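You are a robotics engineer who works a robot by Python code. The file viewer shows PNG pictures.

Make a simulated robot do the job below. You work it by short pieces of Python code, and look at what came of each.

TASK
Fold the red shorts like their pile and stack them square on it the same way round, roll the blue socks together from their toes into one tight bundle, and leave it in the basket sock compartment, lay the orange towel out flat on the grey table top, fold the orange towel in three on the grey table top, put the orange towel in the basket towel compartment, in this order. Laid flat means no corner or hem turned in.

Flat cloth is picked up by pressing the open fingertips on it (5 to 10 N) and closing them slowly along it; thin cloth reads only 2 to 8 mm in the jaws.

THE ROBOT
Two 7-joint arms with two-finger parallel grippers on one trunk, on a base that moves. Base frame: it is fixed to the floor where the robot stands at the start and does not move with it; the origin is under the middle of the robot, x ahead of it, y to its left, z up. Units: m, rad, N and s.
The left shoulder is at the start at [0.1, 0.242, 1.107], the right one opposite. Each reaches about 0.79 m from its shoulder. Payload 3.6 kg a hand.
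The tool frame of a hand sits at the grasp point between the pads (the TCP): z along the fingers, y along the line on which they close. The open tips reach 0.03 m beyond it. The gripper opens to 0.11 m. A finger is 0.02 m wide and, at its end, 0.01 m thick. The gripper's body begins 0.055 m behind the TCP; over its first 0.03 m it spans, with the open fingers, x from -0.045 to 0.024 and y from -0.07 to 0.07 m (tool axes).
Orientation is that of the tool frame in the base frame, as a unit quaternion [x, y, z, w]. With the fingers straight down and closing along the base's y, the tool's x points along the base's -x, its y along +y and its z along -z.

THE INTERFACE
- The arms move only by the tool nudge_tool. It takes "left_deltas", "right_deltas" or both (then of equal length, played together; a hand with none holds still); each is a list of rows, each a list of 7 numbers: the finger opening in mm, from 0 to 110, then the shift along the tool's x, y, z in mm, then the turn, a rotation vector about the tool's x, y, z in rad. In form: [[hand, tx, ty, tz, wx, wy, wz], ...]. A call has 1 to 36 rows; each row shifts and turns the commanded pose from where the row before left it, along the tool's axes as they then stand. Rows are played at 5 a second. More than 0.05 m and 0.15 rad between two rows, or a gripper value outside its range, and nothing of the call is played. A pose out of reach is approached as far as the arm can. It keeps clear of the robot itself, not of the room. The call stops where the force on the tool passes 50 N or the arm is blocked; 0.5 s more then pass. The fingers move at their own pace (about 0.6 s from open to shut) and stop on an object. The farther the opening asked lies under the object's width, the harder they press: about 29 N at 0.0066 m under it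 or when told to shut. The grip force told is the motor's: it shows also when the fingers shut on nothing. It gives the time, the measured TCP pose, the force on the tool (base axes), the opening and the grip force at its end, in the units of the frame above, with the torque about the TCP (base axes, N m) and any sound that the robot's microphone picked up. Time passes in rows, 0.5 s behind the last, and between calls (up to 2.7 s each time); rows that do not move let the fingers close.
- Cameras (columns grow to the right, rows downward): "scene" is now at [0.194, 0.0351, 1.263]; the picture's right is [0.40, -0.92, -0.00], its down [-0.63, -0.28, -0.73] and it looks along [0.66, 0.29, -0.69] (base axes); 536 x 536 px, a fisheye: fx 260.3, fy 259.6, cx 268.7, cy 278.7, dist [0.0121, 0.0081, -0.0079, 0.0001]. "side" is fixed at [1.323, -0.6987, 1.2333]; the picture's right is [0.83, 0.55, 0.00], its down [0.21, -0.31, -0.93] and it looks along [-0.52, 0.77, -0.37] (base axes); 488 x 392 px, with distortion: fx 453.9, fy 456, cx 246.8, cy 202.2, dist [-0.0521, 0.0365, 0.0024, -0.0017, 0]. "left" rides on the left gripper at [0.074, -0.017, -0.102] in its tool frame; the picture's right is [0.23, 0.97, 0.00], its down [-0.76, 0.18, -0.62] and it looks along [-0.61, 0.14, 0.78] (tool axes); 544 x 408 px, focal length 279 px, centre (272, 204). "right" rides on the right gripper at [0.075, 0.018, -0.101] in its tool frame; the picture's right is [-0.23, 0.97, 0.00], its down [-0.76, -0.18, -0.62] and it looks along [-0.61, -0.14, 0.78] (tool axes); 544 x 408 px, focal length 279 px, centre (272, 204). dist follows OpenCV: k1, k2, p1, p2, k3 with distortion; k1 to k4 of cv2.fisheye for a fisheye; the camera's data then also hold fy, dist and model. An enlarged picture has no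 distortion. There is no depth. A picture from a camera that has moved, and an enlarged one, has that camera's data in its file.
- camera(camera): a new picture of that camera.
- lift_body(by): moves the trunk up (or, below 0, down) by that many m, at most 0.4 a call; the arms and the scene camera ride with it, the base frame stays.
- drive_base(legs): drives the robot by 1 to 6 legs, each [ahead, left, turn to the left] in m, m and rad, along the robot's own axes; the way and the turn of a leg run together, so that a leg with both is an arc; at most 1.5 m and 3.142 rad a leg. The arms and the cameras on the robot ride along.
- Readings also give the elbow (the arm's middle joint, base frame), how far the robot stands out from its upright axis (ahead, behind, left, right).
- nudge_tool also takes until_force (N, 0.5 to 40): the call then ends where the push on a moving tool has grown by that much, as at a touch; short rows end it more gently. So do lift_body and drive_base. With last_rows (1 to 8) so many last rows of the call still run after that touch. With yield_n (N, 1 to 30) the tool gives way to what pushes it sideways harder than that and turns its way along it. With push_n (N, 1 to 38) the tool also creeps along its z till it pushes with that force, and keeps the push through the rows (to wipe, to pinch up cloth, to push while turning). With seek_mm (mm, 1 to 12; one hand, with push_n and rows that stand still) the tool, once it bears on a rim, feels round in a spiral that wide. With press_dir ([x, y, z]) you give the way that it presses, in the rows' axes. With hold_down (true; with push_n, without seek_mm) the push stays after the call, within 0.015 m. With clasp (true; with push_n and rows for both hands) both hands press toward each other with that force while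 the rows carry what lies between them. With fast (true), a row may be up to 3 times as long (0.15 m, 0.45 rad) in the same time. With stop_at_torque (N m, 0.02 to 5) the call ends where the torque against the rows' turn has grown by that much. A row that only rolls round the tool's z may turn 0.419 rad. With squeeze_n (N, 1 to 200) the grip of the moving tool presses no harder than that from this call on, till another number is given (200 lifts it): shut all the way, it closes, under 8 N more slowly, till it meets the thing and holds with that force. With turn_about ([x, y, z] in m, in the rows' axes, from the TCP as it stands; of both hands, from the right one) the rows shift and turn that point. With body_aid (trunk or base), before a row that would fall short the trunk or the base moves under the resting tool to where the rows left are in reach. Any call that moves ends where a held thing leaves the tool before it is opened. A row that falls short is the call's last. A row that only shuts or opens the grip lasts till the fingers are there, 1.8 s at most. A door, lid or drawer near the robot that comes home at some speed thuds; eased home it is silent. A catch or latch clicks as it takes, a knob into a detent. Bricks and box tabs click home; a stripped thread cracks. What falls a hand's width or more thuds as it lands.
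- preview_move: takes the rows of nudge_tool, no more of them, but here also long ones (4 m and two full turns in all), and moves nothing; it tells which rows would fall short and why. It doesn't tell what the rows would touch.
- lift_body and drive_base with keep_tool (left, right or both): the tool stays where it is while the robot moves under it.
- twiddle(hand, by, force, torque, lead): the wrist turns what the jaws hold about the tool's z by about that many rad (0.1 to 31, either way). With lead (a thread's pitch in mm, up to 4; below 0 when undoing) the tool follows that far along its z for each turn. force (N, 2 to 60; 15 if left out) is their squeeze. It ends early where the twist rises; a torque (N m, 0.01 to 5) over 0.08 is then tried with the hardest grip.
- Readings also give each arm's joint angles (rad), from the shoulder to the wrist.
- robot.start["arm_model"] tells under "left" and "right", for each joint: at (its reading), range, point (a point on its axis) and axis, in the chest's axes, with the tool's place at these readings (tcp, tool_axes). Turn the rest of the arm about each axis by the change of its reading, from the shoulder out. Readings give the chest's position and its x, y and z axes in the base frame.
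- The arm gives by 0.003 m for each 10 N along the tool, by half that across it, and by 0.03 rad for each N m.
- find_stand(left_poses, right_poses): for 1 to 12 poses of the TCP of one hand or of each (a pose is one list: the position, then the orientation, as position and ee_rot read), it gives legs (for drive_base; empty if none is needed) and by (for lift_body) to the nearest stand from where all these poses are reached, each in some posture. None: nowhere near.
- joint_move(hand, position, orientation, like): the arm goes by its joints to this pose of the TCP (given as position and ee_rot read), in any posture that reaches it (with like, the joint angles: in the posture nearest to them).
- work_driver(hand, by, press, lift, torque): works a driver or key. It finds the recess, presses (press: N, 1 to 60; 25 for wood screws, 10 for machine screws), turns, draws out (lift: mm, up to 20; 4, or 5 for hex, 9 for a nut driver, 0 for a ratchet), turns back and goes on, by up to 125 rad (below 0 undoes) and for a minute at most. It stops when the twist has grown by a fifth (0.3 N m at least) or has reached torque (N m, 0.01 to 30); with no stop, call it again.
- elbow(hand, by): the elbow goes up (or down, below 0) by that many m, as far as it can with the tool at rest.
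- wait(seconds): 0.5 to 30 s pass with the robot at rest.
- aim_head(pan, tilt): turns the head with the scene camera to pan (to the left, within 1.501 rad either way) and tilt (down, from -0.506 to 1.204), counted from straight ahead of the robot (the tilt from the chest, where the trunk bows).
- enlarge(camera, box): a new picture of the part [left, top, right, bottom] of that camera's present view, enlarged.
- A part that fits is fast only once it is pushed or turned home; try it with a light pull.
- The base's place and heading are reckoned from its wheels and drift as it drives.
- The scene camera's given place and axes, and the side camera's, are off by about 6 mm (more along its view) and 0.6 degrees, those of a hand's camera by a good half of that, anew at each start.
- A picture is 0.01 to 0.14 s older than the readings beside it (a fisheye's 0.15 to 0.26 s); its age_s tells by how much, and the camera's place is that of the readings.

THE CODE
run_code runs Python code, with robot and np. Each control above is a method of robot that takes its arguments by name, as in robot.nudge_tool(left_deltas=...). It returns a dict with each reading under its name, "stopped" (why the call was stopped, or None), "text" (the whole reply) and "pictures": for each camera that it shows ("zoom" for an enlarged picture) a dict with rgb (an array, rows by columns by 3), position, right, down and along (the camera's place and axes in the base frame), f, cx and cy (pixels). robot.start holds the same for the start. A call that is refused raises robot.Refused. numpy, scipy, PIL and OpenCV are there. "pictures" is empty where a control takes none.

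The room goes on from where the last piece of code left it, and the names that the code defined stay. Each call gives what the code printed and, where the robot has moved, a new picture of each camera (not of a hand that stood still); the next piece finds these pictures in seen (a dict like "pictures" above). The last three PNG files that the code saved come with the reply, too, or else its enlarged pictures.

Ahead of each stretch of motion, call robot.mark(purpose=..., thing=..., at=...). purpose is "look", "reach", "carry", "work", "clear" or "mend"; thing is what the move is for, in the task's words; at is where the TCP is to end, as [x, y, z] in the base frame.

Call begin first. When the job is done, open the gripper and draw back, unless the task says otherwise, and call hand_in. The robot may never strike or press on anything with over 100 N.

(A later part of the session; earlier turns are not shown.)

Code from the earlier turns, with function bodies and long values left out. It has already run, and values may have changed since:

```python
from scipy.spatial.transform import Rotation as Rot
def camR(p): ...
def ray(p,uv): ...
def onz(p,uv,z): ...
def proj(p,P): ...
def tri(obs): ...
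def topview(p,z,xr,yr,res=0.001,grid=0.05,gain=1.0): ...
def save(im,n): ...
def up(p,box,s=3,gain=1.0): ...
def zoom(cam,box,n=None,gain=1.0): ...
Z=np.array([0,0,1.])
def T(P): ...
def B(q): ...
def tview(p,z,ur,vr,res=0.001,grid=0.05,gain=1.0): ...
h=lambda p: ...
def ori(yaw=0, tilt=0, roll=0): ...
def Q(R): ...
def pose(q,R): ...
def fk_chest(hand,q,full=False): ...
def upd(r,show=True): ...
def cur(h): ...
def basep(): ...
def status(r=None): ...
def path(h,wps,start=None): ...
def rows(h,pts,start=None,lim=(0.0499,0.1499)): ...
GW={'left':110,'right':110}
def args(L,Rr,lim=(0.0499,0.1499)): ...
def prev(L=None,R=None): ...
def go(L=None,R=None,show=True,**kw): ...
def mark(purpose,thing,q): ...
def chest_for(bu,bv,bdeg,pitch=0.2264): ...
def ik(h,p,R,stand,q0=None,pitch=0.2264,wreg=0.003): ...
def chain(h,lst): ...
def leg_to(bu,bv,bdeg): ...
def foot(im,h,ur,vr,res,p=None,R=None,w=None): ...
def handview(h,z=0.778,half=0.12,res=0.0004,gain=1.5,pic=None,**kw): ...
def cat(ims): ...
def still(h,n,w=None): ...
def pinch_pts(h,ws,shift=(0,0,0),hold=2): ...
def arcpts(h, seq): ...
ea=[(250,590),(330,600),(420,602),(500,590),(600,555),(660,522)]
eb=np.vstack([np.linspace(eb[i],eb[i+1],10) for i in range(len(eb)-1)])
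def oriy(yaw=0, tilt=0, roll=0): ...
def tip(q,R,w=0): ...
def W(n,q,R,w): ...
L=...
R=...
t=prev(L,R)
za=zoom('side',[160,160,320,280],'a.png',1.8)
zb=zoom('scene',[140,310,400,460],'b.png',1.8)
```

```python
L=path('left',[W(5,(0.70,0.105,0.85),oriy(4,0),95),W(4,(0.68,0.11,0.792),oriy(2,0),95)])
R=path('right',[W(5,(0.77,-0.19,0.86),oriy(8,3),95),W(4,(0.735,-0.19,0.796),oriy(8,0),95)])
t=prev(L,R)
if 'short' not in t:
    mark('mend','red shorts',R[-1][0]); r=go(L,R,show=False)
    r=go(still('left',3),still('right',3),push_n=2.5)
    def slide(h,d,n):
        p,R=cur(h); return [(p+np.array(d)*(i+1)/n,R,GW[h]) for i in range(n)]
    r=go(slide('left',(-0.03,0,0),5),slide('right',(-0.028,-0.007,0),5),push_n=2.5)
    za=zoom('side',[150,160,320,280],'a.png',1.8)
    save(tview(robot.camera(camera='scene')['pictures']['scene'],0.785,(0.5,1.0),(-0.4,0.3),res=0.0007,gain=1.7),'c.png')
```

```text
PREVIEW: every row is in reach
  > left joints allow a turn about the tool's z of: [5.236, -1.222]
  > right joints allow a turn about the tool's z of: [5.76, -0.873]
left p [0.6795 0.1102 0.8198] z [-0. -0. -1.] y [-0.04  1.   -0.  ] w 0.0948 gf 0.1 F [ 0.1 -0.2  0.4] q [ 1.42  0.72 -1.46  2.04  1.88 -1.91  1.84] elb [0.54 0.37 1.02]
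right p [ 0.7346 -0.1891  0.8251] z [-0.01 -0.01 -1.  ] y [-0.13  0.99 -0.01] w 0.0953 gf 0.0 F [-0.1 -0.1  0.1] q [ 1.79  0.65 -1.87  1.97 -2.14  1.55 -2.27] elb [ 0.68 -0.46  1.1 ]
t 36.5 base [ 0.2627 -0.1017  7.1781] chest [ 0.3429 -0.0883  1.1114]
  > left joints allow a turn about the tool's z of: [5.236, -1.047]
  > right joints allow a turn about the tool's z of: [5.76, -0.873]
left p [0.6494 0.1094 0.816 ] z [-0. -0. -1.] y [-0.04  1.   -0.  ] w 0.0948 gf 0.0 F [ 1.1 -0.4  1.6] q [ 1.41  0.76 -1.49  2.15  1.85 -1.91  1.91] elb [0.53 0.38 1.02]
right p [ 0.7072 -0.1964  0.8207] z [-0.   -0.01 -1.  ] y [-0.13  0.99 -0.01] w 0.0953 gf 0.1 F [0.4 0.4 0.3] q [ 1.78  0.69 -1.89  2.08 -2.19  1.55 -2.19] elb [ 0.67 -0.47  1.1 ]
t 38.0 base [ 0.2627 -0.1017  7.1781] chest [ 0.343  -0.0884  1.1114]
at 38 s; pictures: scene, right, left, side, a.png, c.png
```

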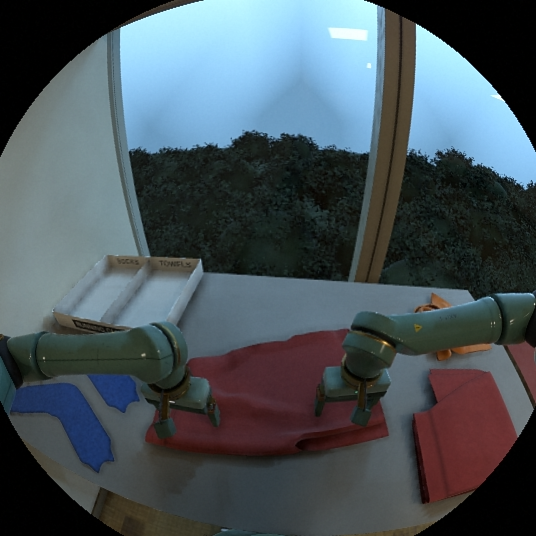

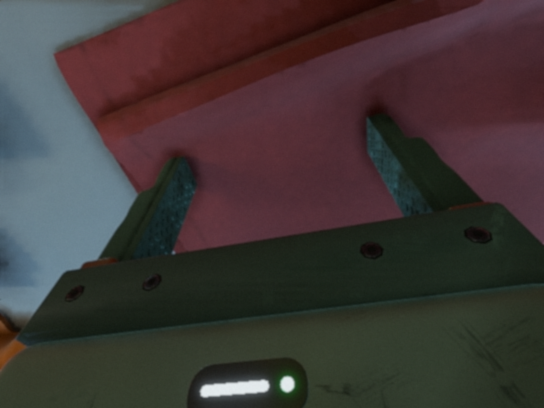

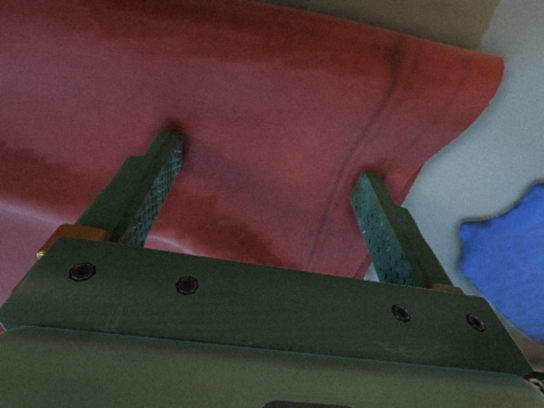

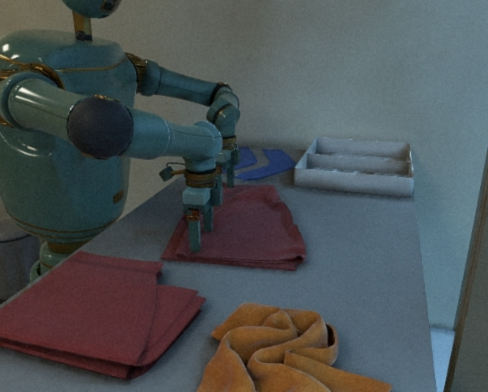

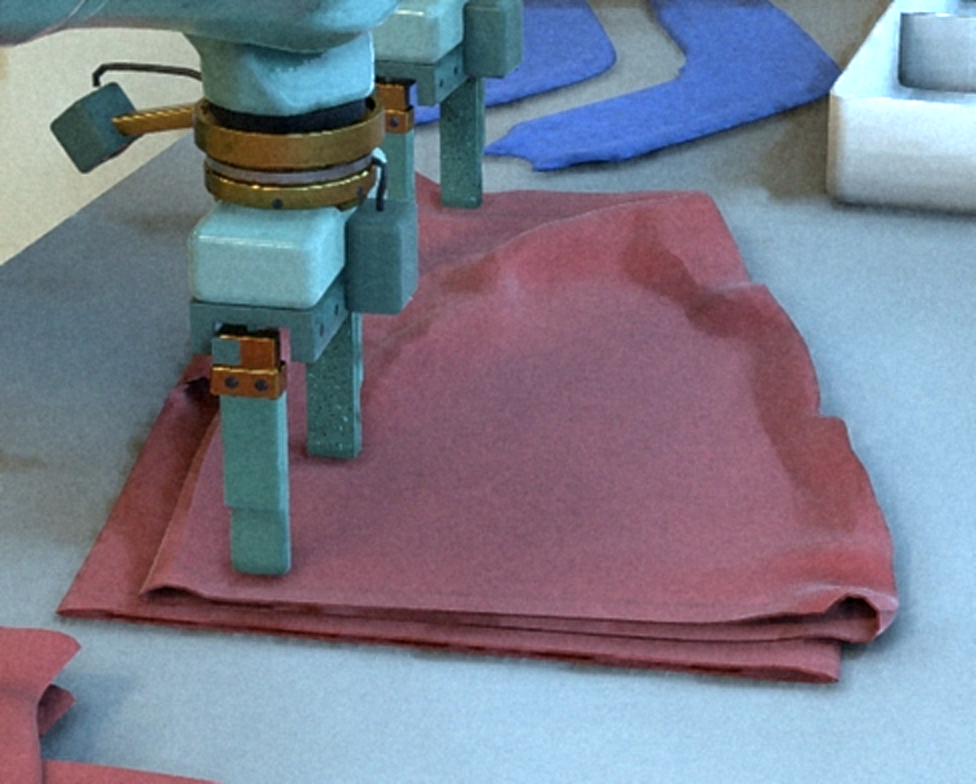

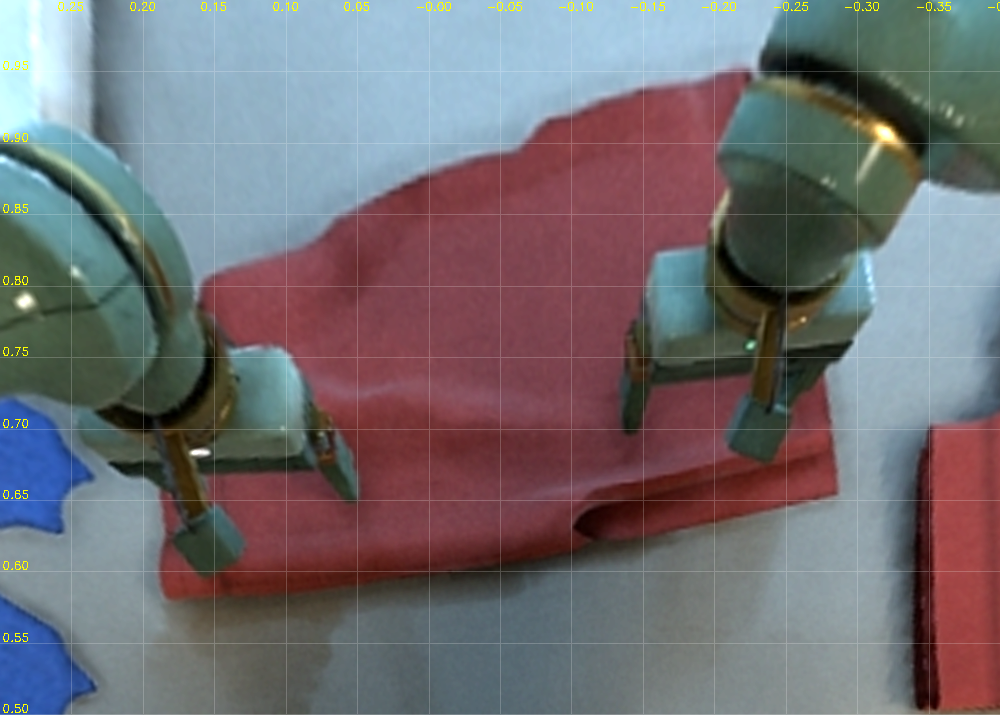

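```python
r=go(still('left',2)+slide('left',(-0.02,0.002,0),5),still('right',2)+slide('right',(-0.024,-0.006,0),5),push_n=3)
za=zoom('side',[150,160,320,280],'a.png',1.8)
save(tview(robot.camera(camera='scene')['pictures']['scene'],0.785,(0.5,1.0),(-0.4,0.3),res=0.0007,gain=1.7),'c.png')
```

```text
> left joints allow a turn about the tool's z of: [5.236, -1.047]
  > right joints allow a turn about the tool's z of: [5.585, -1.047]
left p [0.6298 0.1117 0.8155] z [-0.  0. -1.] y [-0.04  1.    0.  ] w 0.0948 gf 0.1 F [ 1.5 -1.2  2.6] q [ 1.4   0.79 -1.51  2.23  1.83 -1.9   1.95] elb [0.53 0.38 1.02]
right p [ 0.6836 -0.2023  0.8183] z [-0.   -0.01 -1.  ] y [-0.13  0.99 -0.01] w 0.0953 gf 0.6 F [1.7 0.8 2.2] q [ 1.78  0.72 -1.9   2.17 -2.24  1.55 -2.12] elb [ 0.67 -0.48  1.09]
t 39.9 base [ 0.2627 -0.1017  7.1781] chest [ 0.3429 -0.0883  1.1114]
at 40 s; pictures: scene, right, left, side, a.png, c.png
```

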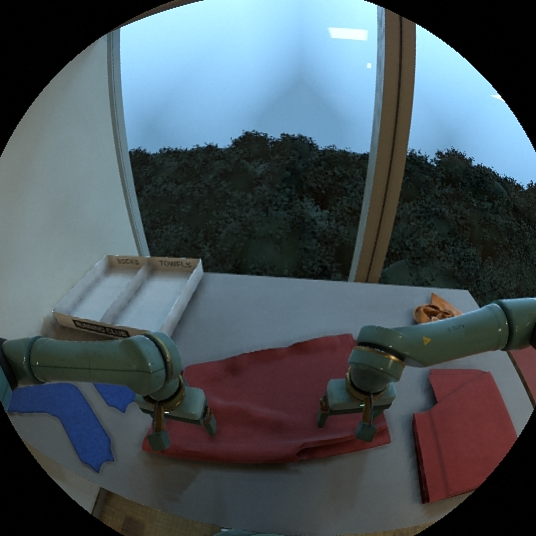

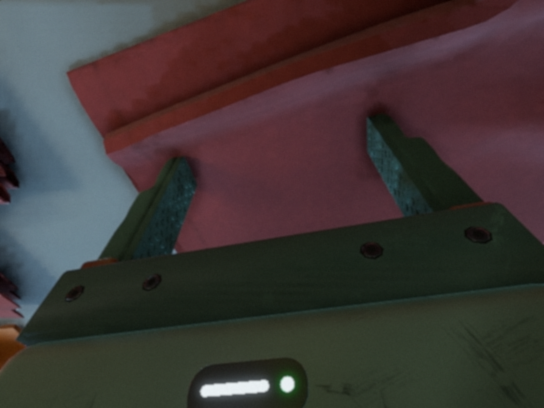

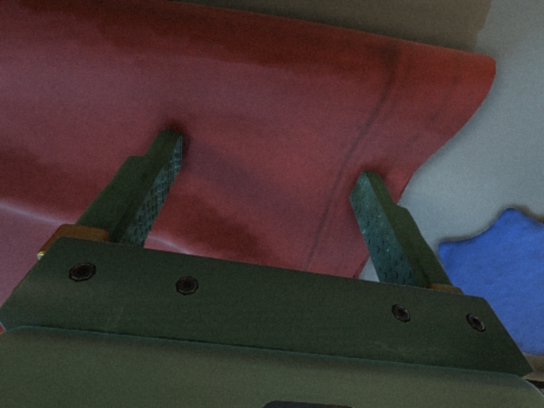

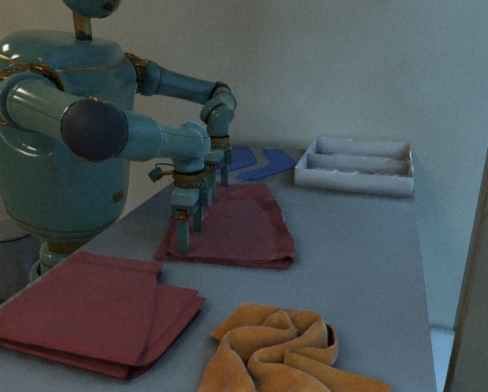

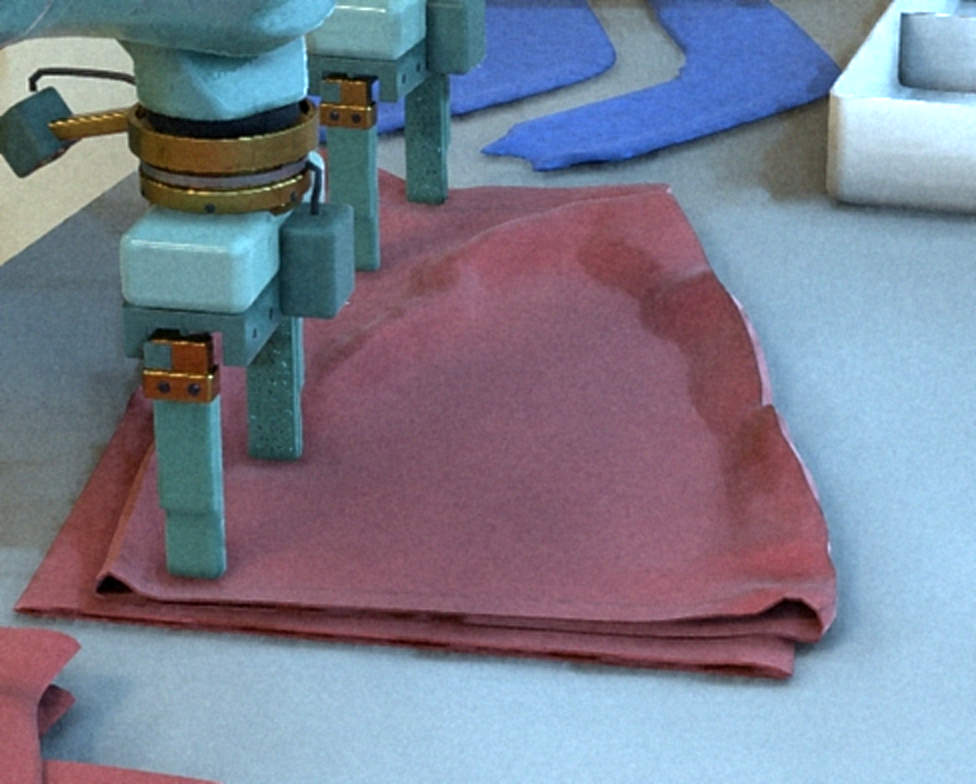

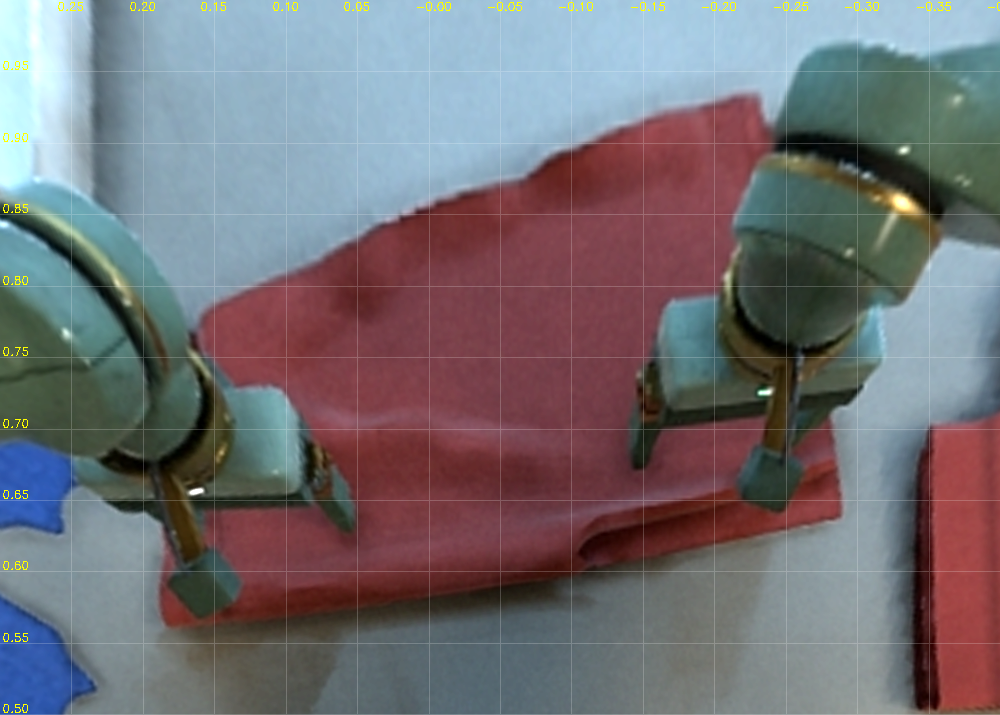

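```python
L=path('left',[W(3,(0.635,0.10,0.85),oriy(3,0),80),W(7,(0.625,-0.07,0.86),oriy(6.5,0),55),W(3,(0.625,-0.083,0.80),oriy(6.5,0),55)])
R=path('right',[W(3,(0.70,-0.20,0.855),oriy(8,0),80),W(7,(0.85,-0.07,0.86),oriy(6.5,0),55),W(3,(0.85,-0.058,0.80),oriy(6.5,0),55)])
t=prev(L,R)
s0=tuple(basep())
for s3 in [(0.17,-0.64,0),(0.2,-0.70,0),(0.17,-0.70,15)]:
    print(s3)
    chain('left',[(tip((0.625,-0.083,0.785),ori(6.5)),ori(6.5),s0),((0.625,-0.083,1.12),ori(6.5),s0),((0.53,-0.36,1.14),ori(0),(s3[0],s3[1]+0.2,s3[2])),(tip((0.53,-0.60,0.83),ori(0,0,50)),ori(0,0,50),s3)])
    chain('right',[(tip((0.85,-0.058,0.785),ori(6.5)),ori(6.5),s0),((0.85,-0.058,1.12),ori(6.5),s0),((0.755,-0.36,1.14),ori(0),(s3[0],s3[1]+0.2,s3[2])),(tip((0.755,-0.60,0.83),ori(0,0,50)),ori(0,0,50),s3)])
```

```text
PREVIEW: every row is in reach
(0.17, -0.64, 0)
left [ 0.625 -0.083  0.815] (np.float64(0.2627143070758209), np.float64(-0.10171097707559038), np.float64(7.178092240169019)) [ 1.49  0.15 -1.63  1.95  1.87 -1.93  2.42] err 0.000 0.000
left [ 0.625 -0.083  1.12 ] (np.float64(0.2627143070758209), np.float64(-0.10171097707559038), np.float64(7.178092240169019)) [ 2.26  0.14 -1.36  1.78  2.82 -2.14  2.45] err 0.000 0.000
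left [ 0.53 -0.36  1.14] (0.17, -0.44, 0) [ 2.52  0.52 -1.58  2.05  2.83 -1.89  2.13] err 0.009 0.070
left [ 0.53  -0.623  0.857] (0.17, -0.64, 0) [ 2.   -0.37 -2.16  1.56  2.78 -2.23  2.54] err 0.000 0.000
right [ 0.85  -0.058  0.815] (np.float64(0.2627143070758209), np.float64(-0.10171097707559038), np.float64(7.178092240169019)) [ 1.71  0.12 -1.78  1.12 -2.02  1.59 -2.59] err 0.000 0.000
right [ 0.85  -0.058  1.12 ] (np.float64(0.2627143070758209), np.float64(-0.10171097707559038), np.float64(7.178092240169019)) [ 2.37  0.03 -1.96  0.93 -1.57  2.01 -2.97] err 0.002 0.017
right [ 0.755 -0.36   1.14 ] (0.17, -0.44, 0) [ 2.35 -0.29 -1.93  0.58 -1.57  2.06 -2.97] err 0.014 0.091
right [ 0.755 -0.623  0.857] (0.17, -0.64, 0) [ 1.5   0.4  -1.51  1.31 -1.38  0.96 -2.8 ] err 0.000 0.000
(0.2, -0.7, 0)
left [ 0.625 -0.083  0.815] (np.float64(0.2627143070758209), np.float64(-0.10171097707559038), np.float64(7.178092240169019)) [ 1.49  0.15 -1.63  1.95  1.87 -1.93  2.42] err 0.000 0.000
left [ 0.625 -0.083  1.12 ] (np.float64(0.2627143070758209), np.float64(-0.10171097707559038), np.float64(7.178092240169019)) [ 2.26  0.14 -1.36  1.78  2.82 -2.14  2.45] err 0.000 0.000
left [ 0.53 -0.36  1.14] (0.2, -0.49999999999999994, 0) [ 2.72  0.73 -1.74  2.25  2.83 -1.77  1.99] err 0.019 0.113
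left [ 0.53  -0.623  0.857] (0.2, -0.7, 0) [ 2.19 -0.35 -2.28  1.86  2.67 -1.84  2.39] err 0.000 0.000
right [ 0.85  -0.058  0.815] (np.float64(0.2627143070758209), np.float64(-0.10171097707559038), np.float64(7.178092240169019)) [ 1.71  0.12 -1.78  1.12 -2.02  1.59 -2.59] err 0.000 0.000
right [ 0.85  -0.058  1.12 ] (np.float64(0.2627143070758209), np.float64(-0.10171097707559038), np.float64(7.178092240169019)) [ 2.37  0.03 -1.96  0.93 -1.57  2.01 -2.97] err 0.002 0.017
right [ 0.755 -0.36   1.14 ] (0.2, -0.49999999999999994, 0) [ 2.27 -0.37 -1.57  0.55 -1.96  2.18 -2.93] err 0.022 0.100
right [ 0.755 -0.623  0.857] (0.2, -0.7, 0) [ 1.25  0.25 -1.14  1.38 -1.93  1.17 -2.62] err 0.000 0.000
(0.17, -0.7, 15)
left [ 0.625 -0.083  0.815] (np.float64(0.2627143070758209), np.float64(-0.10171097707559038), np.float64(7.178092240169019)) [ 1.49  0.15 -1.63  1.95  1.87 -1.93  2.42] err 0.000 0.000
left [ 0.625 -0.083  1.12 ] (np.float64(0.2627143070758209), np.float64(-0.10171097707559038), np.float64(7.178092240169019)) [ 2.26  0.14 -1.36  1.78  2.82 -2.14  2.45] err 0.000 0.000
left [ 0.53 -0.36  1.14] (0.17, -0.49999999999999994, 15) [ 2.43  0.38 -1.52  1.88  2.83 -1.99  1.93] err 0.005 0.045
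left [ 0.53  -0.623  0.857] (0.17, -0.7, 15) [ 1.79 -0.37 -1.98  1.51  2.83 -2.76  2.83] err 0.001 0.005
right [ 0.85  -0.058  0.815] (np.float64(0.2627143070758209), np.float64(-0.10171097707559038), np.float64(7.178092240169019)) [ 1.71  0.12 -1.78  1.12 -2.02  1.59 -2.59] err 0.000 0.000
right [ 0.85  -0.058  1.12 ] (np.float64(0.2627143070758209), np.float64(-0.10171097707559038), np.float64(7.178092240169019)) [ 2.37  0.03 -1.96  0.93 -1.57  2.01 -2.97] err 0.002 0.017
right [ 0.755 -0.36   1.14 ] (0.17, -0.49999999999999994, 15) [ 2.36 -0.14 -2.05  0.6  -1.57  2.18 -2.97] err 0.000 0.002
right [ 0.755 -0.623  0.857] (0.17, -0.7, 15) [ 1.56  0.7  -1.63  1.59 -1.39  0.7  -2.49] err 0.000 0.000
at 40 s; pictures: scene, side
```

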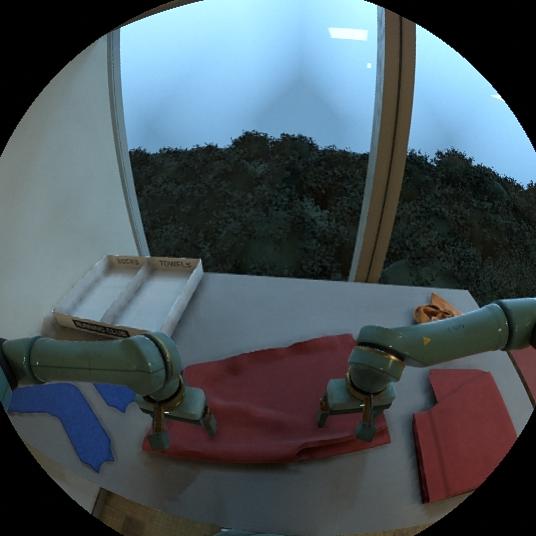

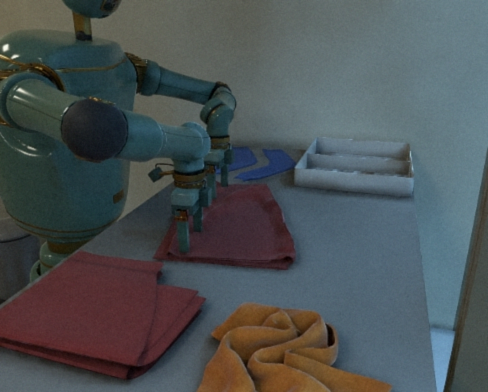

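```python
def rel(p,R,stand):
    b=basep(); a=np.radians(b[2]-stand[2]); Rz=Rot.from_rotvec([0,0,a]).as_matrix()
    q=Rz@(np.array(p,float)-[stand[0],stand[1],0])+[b[0],b[1],0]
    return q,Rz@R
def RW(n,q,R,w,stand): p,S=rel(tip(q,R,w),R,stand); return (n,p,S,w)
def unrel(p,R,stand):
    b=basep(); a=np.radians(stand[2]-b[2]); Rz=Rot.from_rotvec([0,0,a]).as_matrix()
    return Rz@(np.array(p,float)-[b[0],b[1],0])+[stand[0],stand[1],0],Rz@R
for s3,roll in [((0.18,-0.70,0),50),((0.18,-0.76,0),50),((0.18,-0.70,0),35),((0.20,-0.72,-10),50)]:
    s2=(s3[0],s3[1]+0.2,s3[2])
    L=path('left',[W(2,(0.635,0.10,0.85),oriy(3,0),80),W(3,(0.625,-0.07,0.86),oriy(6.5,0),55),W(2,(0.625,-0.083,0.785),oriy(6.5,0),55),W(6,(0.61,-0.083,1.07),oriy(6.5,0),0),RW(3,(0.53,-0.38,1.07),ori(0,0,10),0,s2),RW(8,(0.53,-0.60,0.83),ori(0,0,roll),0,s3)])
    R=path('right',[W(2,(0.70,-0.20,0.855),oriy(8,0),80),W(3,(0.85,-0.07,0.86),oriy(6.5,0),55),W(2,(0.85,-0.058,0.785),oriy(6.5,0),55),W(6,(0.835,-0.058,1.07),oriy(6.5,0),0),RW(3,(0.755,-0.38,1.07),ori(0,0,10),0,s2),RW(8,(0.755,-0.60,0.83),ori(0,0,roll),0,s3)])
    print(s3,roll); t=prev(L,R)
```

```text
(0.18, -0.7, 0) 50
PREVIEW: left hand would fall short: row 15, 16, 17 (row 15: joint 5 at its end (1 is at the shoulder); short by 0.011 m and 0.017 rad; another posture of the arm reaches the last pose; with body_aid the robot looks for a place from which the rows are in reach)
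(0.18, -0.76, 0) 50
PREVIEW: left hand would fall short: row 15, 16, 17 (row 15: joint 5 at its end (1 is at the shoulder); short by 0.033 m and 0.017 rad; another posture of the arm reaches the last pose; with body_aid the robot looks for a place from which the rows are in reach)
right hand would fall short: row 15, 16, 17 (row 15: joint 7 at its end (1 is at the shoulder); short by 0.02 m and 0.017 rad; another posture of the arm reaches the last pose; with body_aid the robot looks for a place from which the rows are in reach)
(0.18, -0.7, 0) 35
PREVIEW: left hand would fall short: row 15, 16, 17 (row 15: joint 5 at its end (1 is at the shoulder); short by 0.011 m and 0.017 rad; another posture of the arm reaches the last pose; with body_aid the robot looks for a place from which the rows are in reach)
(0.2, -0.72, -10) 50
PREVIEW: left hand would fall short: row 15, 16, 17, 18 (row 15: joint 5 at its end (1 is at the shoulder); short by 0.076 m and 0.07 rad; another posture of the arm reaches the last pose; with body_aid the robot looks for a place from which the rows are in reach)
right hand would fall short: row 15, 16, 17, 18 (row 15: joint 2, 7 at its end (1 is at the shoulder); short by 0.02 m and 0.017 rad; another posture of the arm reaches the last pose; with body_aid the robot looks for a place from which the rows are in reach)
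at 40 s; pictures: scene, side
```

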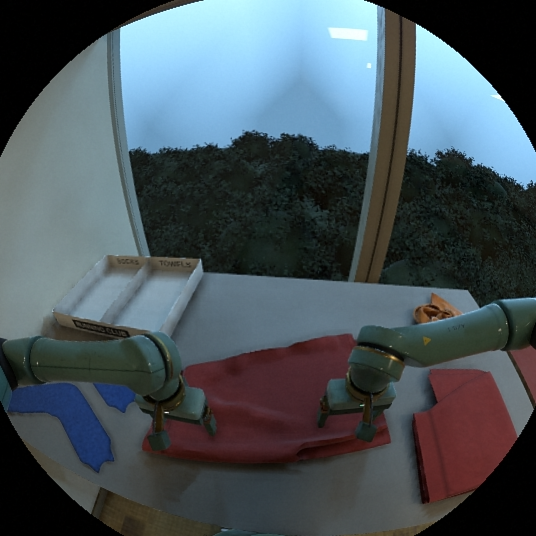

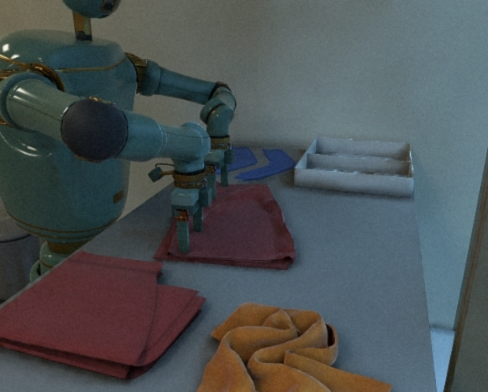

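```python
L=path('left',[W(3,(0.635,0.10,0.835),oriy(3,0),80),W(6,(0.625,-0.06,0.845),oriy(6.5,0),58),W(3,(0.625,-0.083,0.825),oriy(6.5,0),55)])
R=path('right',[W(3,(0.70,-0.195,0.838),oriy(8,0),80),W(6,(0.835,-0.08,0.845),oriy(6.5,0),58),W(3,(0.85,-0.058,0.825),oriy(6.5,0),55)])
mark('reach','red shorts',(0.85,-0.058,0.818)); r=go(L,R)
```

```text
> left joints allow a turn about the tool's z of: [5.934, -0.698]
  > right joints allow a turn about the tool's z of: [5.934, -0.349]
left p [ 0.6244 -0.0826  0.855 ] z [-0. -0. -1.] y [-0.11  0.99 -0.  ] w 0.0547 gf 0.0 F [ 0.  -0.2  0.1] q [ 1.61  0.14 -1.61  1.97  2.   -1.92  2.44] elb [0.63 0.21 1.05]
right p [ 0.8489 -0.0581  0.8546] z [-0.  0. -1.] y [-0.12  0.99  0.  ] w 0.0552 gf 0.1 F [0.  0.1 0. ] q [ 1.81  0.14 -1.81  1.17 -1.94  1.62 -2.6 ] elb [ 0.7 -0.3  1.1]
t 42.8 base [ 0.2627 -0.1017  7.1781] chest [ 0.343  -0.0883  1.1113]
at 43 s; pictures: scene, right, left, side
```

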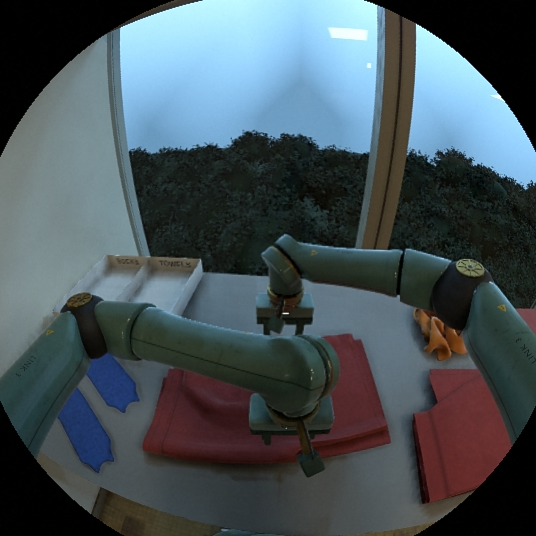

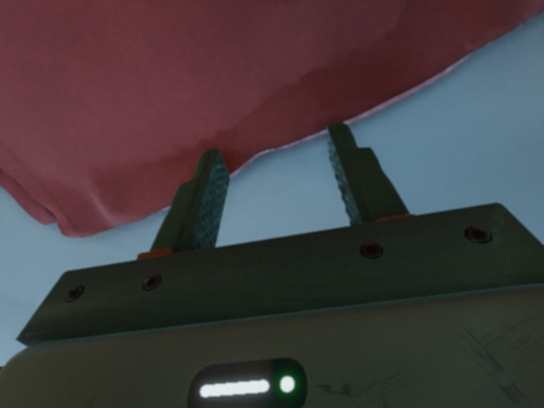

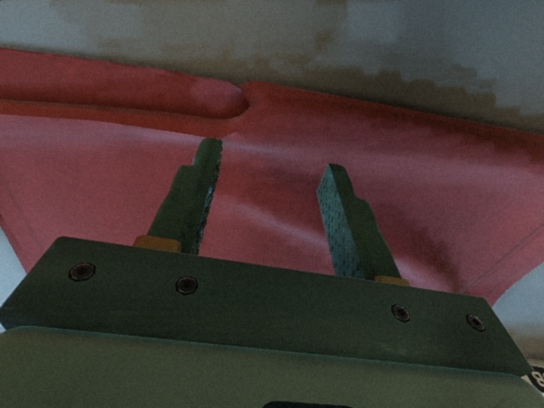

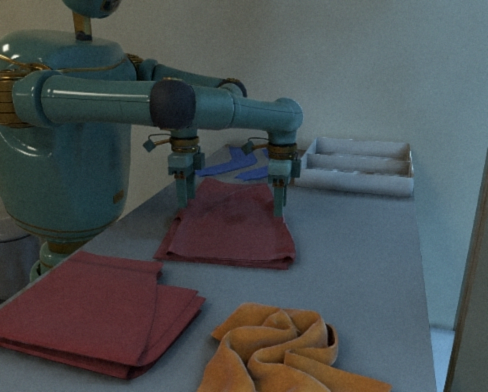

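```python
save(cat([handview('left',0.787,half=0.15,res=0.0005),handview('right',0.787,half=0.15,res=0.0005)]),'a.png')
save(tview(seen['scene'],0.785,(0.5,1.0),(-0.7,0.3),res=0.0008,gain=1.7),'c.png')
za=zoom('side',[140,160,320,280],'b.png',1.8)
```

```text
at 43 s; pictures: a.png, c.png, b.png
```

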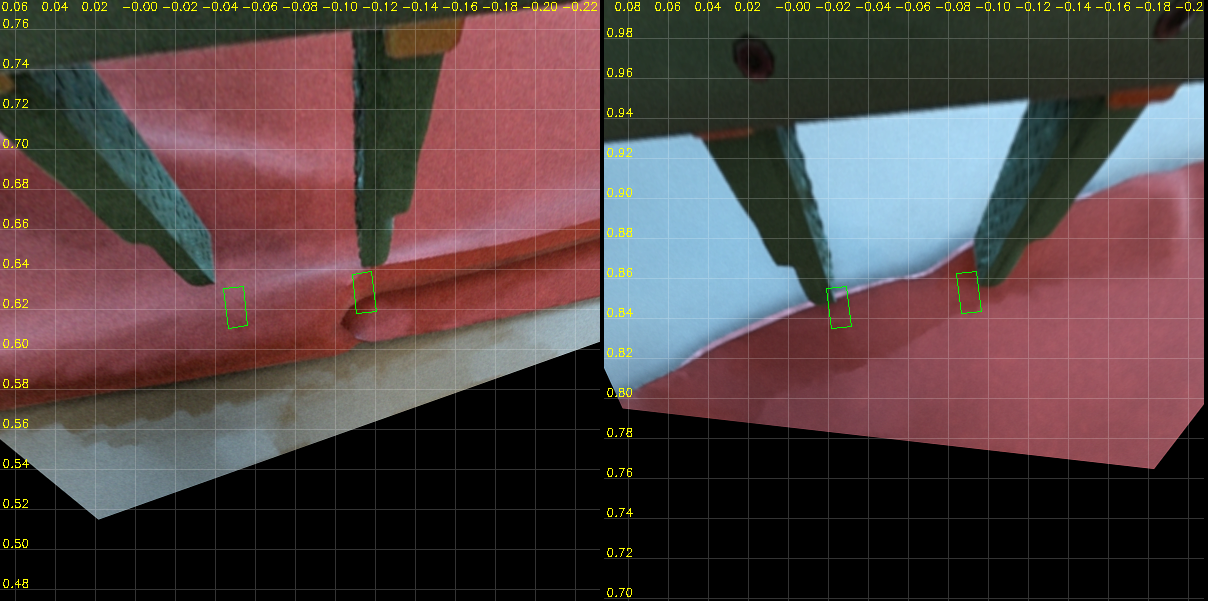

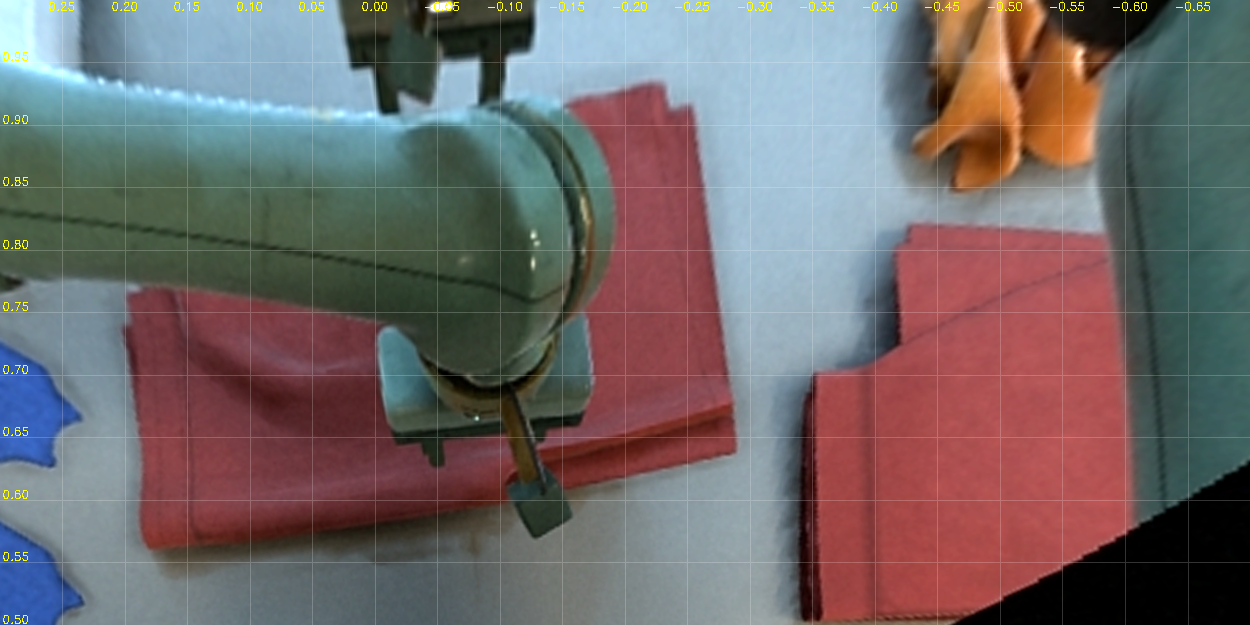

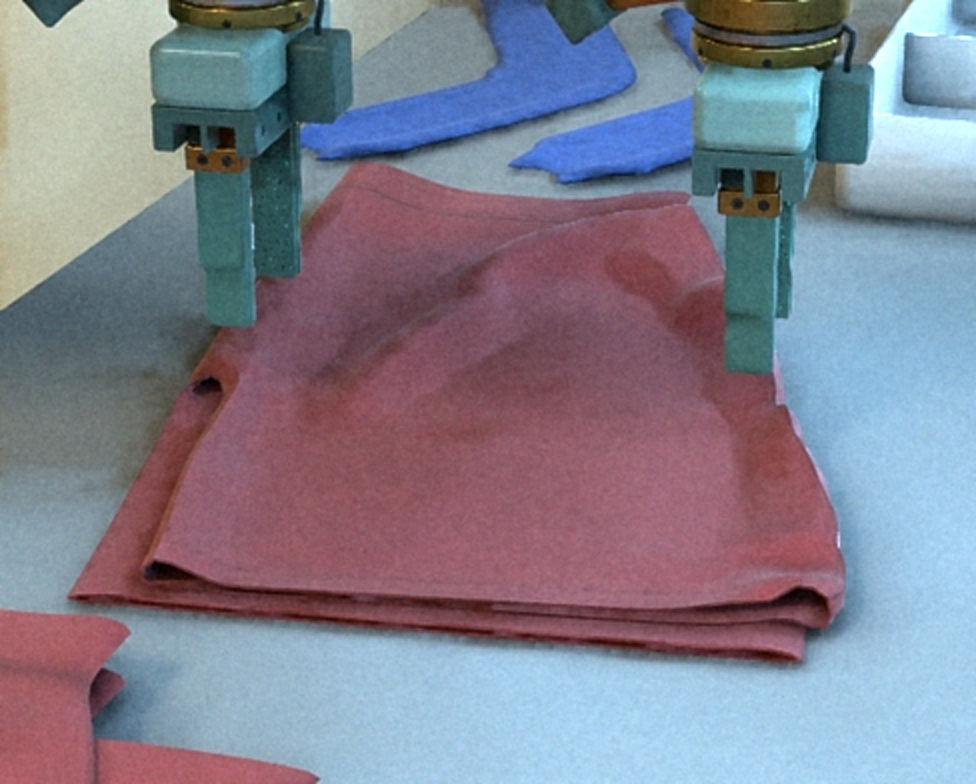

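```python
L=path('left',[W(4,(0.645,-0.083,0.7875),oriy(6.5,0),66)]); R=path('right',[W(4,(0.828,-0.063,0.790),oriy(6.5,0),66)])
r=go(L,R,show=False)
r=go(still('left',4),still('right',4),push_n=8)
ws=[60,54,48,42,36,30,24,18,0]
mark('work','red shorts',(0.828,-0.063,0.818))
r=go(pinch_pts('left',ws),pinch_pts('right',ws),push_n=8)
za=zoom('side',[140,160,320,280],'b.png',1.8)
```

```text
> left joints allow a turn about the tool's z of: [5.585, -0.698]
  > right joints allow a turn about the tool's z of: [5.76, -0.524]
left p [ 0.6454 -0.0831  0.8126] z [-0. -0. -1.] y [-0.11  0.99 -0.  ] w 0.0660 gf 0.9 F [0.5 0.5 6.8] q [ 1.49  0.14 -1.62  1.85  1.87 -1.91  2.32] elb [0.63 0.21 1.01]
right p [ 0.8286 -0.0626  0.8176] z [ 0.  0. -1.] y [-0.12  0.99  0.  ] w 0.0660 gf 0.0 F [ 0.9 -1.1  7.9] q [ 1.74  0.17 -1.83  1.26 -1.99  1.55 -2.5 ] elb [ 0.7  -0.31  1.08]
t 45.0 base [ 0.2627 -0.1017  7.1781] chest [ 0.3422 -0.0885  1.1116]
  > left joints allow a turn about the tool's z of: [5.585, -0.698]
  > right joints allow a turn about the tool's z of: [5.76, -0.524]
left p [ 0.645  -0.0834  0.8121] z [ 0.  0. -1.] y [-0.11  0.99  0.  ] w 0.0079 gf 25.0 F [0.2 0.7 8.6] q [ 1.5   0.14 -1.62  1.85  1.87 -1.9   2.32] elb [0.63 0.21 1.01]
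right p [ 0.828  -0.0628  0.8178] z [ 0.01 -0.   -1.  ] y [-0.11  0.99 -0.  ] w 0.0118 gf 28.1 F [ 0.8 -0.7  7.7] q [ 1.75  0.17 -1.83  1.26 -2.    1.55 -2.49] elb [ 0.7  -0.31  1.08]
t 49.4 base [ 0.2627 -0.1017  7.1781] chest [ 0.342  -0.0884  1.1116]
at 49 s; pictures: scene, right, left, side, b.png
```

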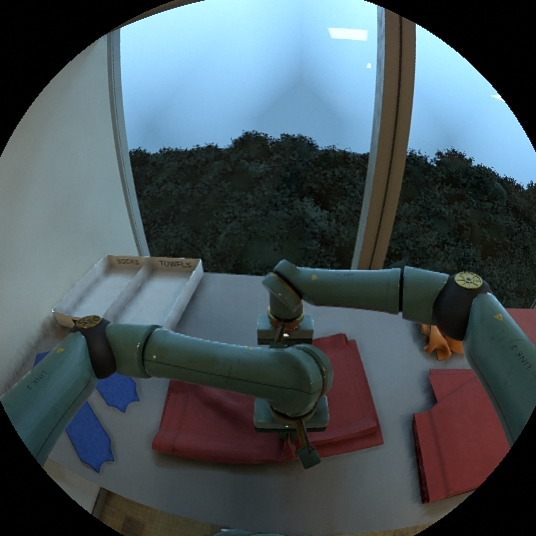

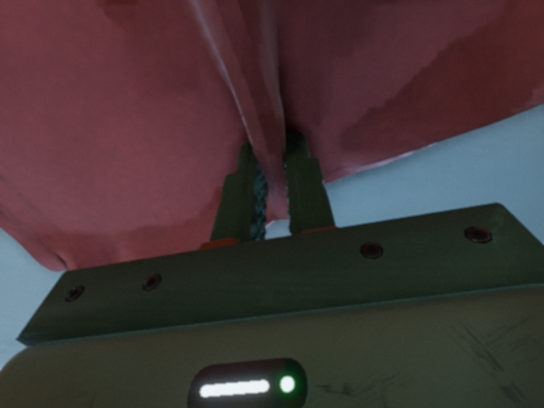

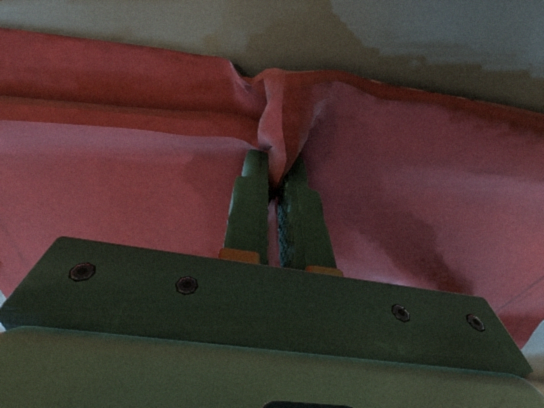

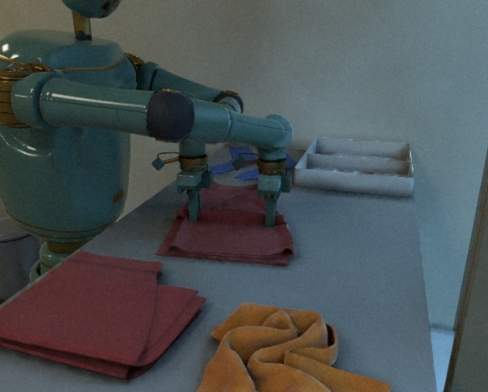

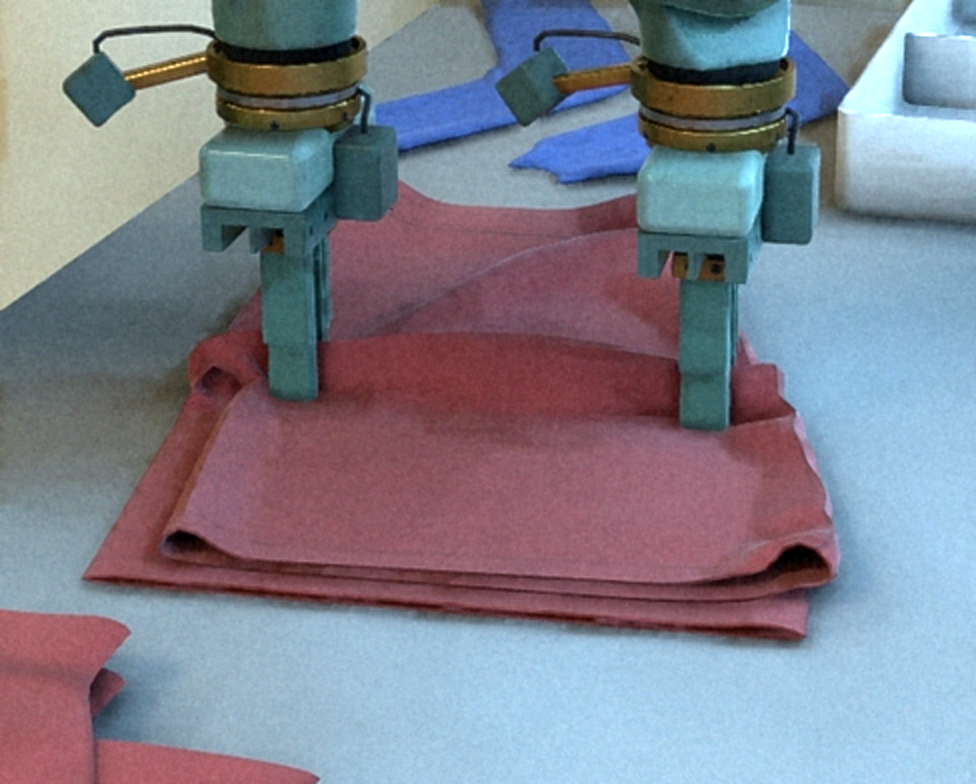

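```python
L=path('left',[W(5,(0.645,-0.083,0.865),oriy(6.5,0),0)]); R=path('right',[W(5,(0.828,-0.063,0.870),oriy(6.5,0),0)])
mark('carry','red shorts',(0.71,-0.62,0.86))
r=go(L,R)
za=zoom('side',[140,140,320,280],'b.png',1.8)
zb=zoom('scene',[150,360,400,490],'a.png',1.8)
```

```text
> left joints allow a turn about the tool's z of: [5.934, -1.571]
  > right joints allow a turn about the tool's z of: [5.934, -0.349]
left p [ 0.6449 -0.0831  0.8927] z [-0. -0. -1.] y [-0.11  0.99 -0.  ] w 0.0077 gf 24.4 F [ 0.6 -0.2 -0.9] q [ 1.7   0.14 -1.56  1.92  2.12 -1.96  2.41] elb [0.64 0.21 1.08]
right p [ 0.8286 -0.0633  0.8959] z [-0. -0. -1.] y [-0.11  0.99 -0.  ] w 0.0115 gf 27.7 F [-0.3 -0.2 -1. ] q [ 1.9   0.2  -1.8   1.32 -1.92  1.68 -2.54] elb [ 0.7  -0.32  1.13]
t 50.9 base [ 0.2627 -0.1017  7.1781] chest [ 0.3432 -0.0882  1.1104]
at 51 s; pictures: scene, right, left, side, b.png, a.png
```

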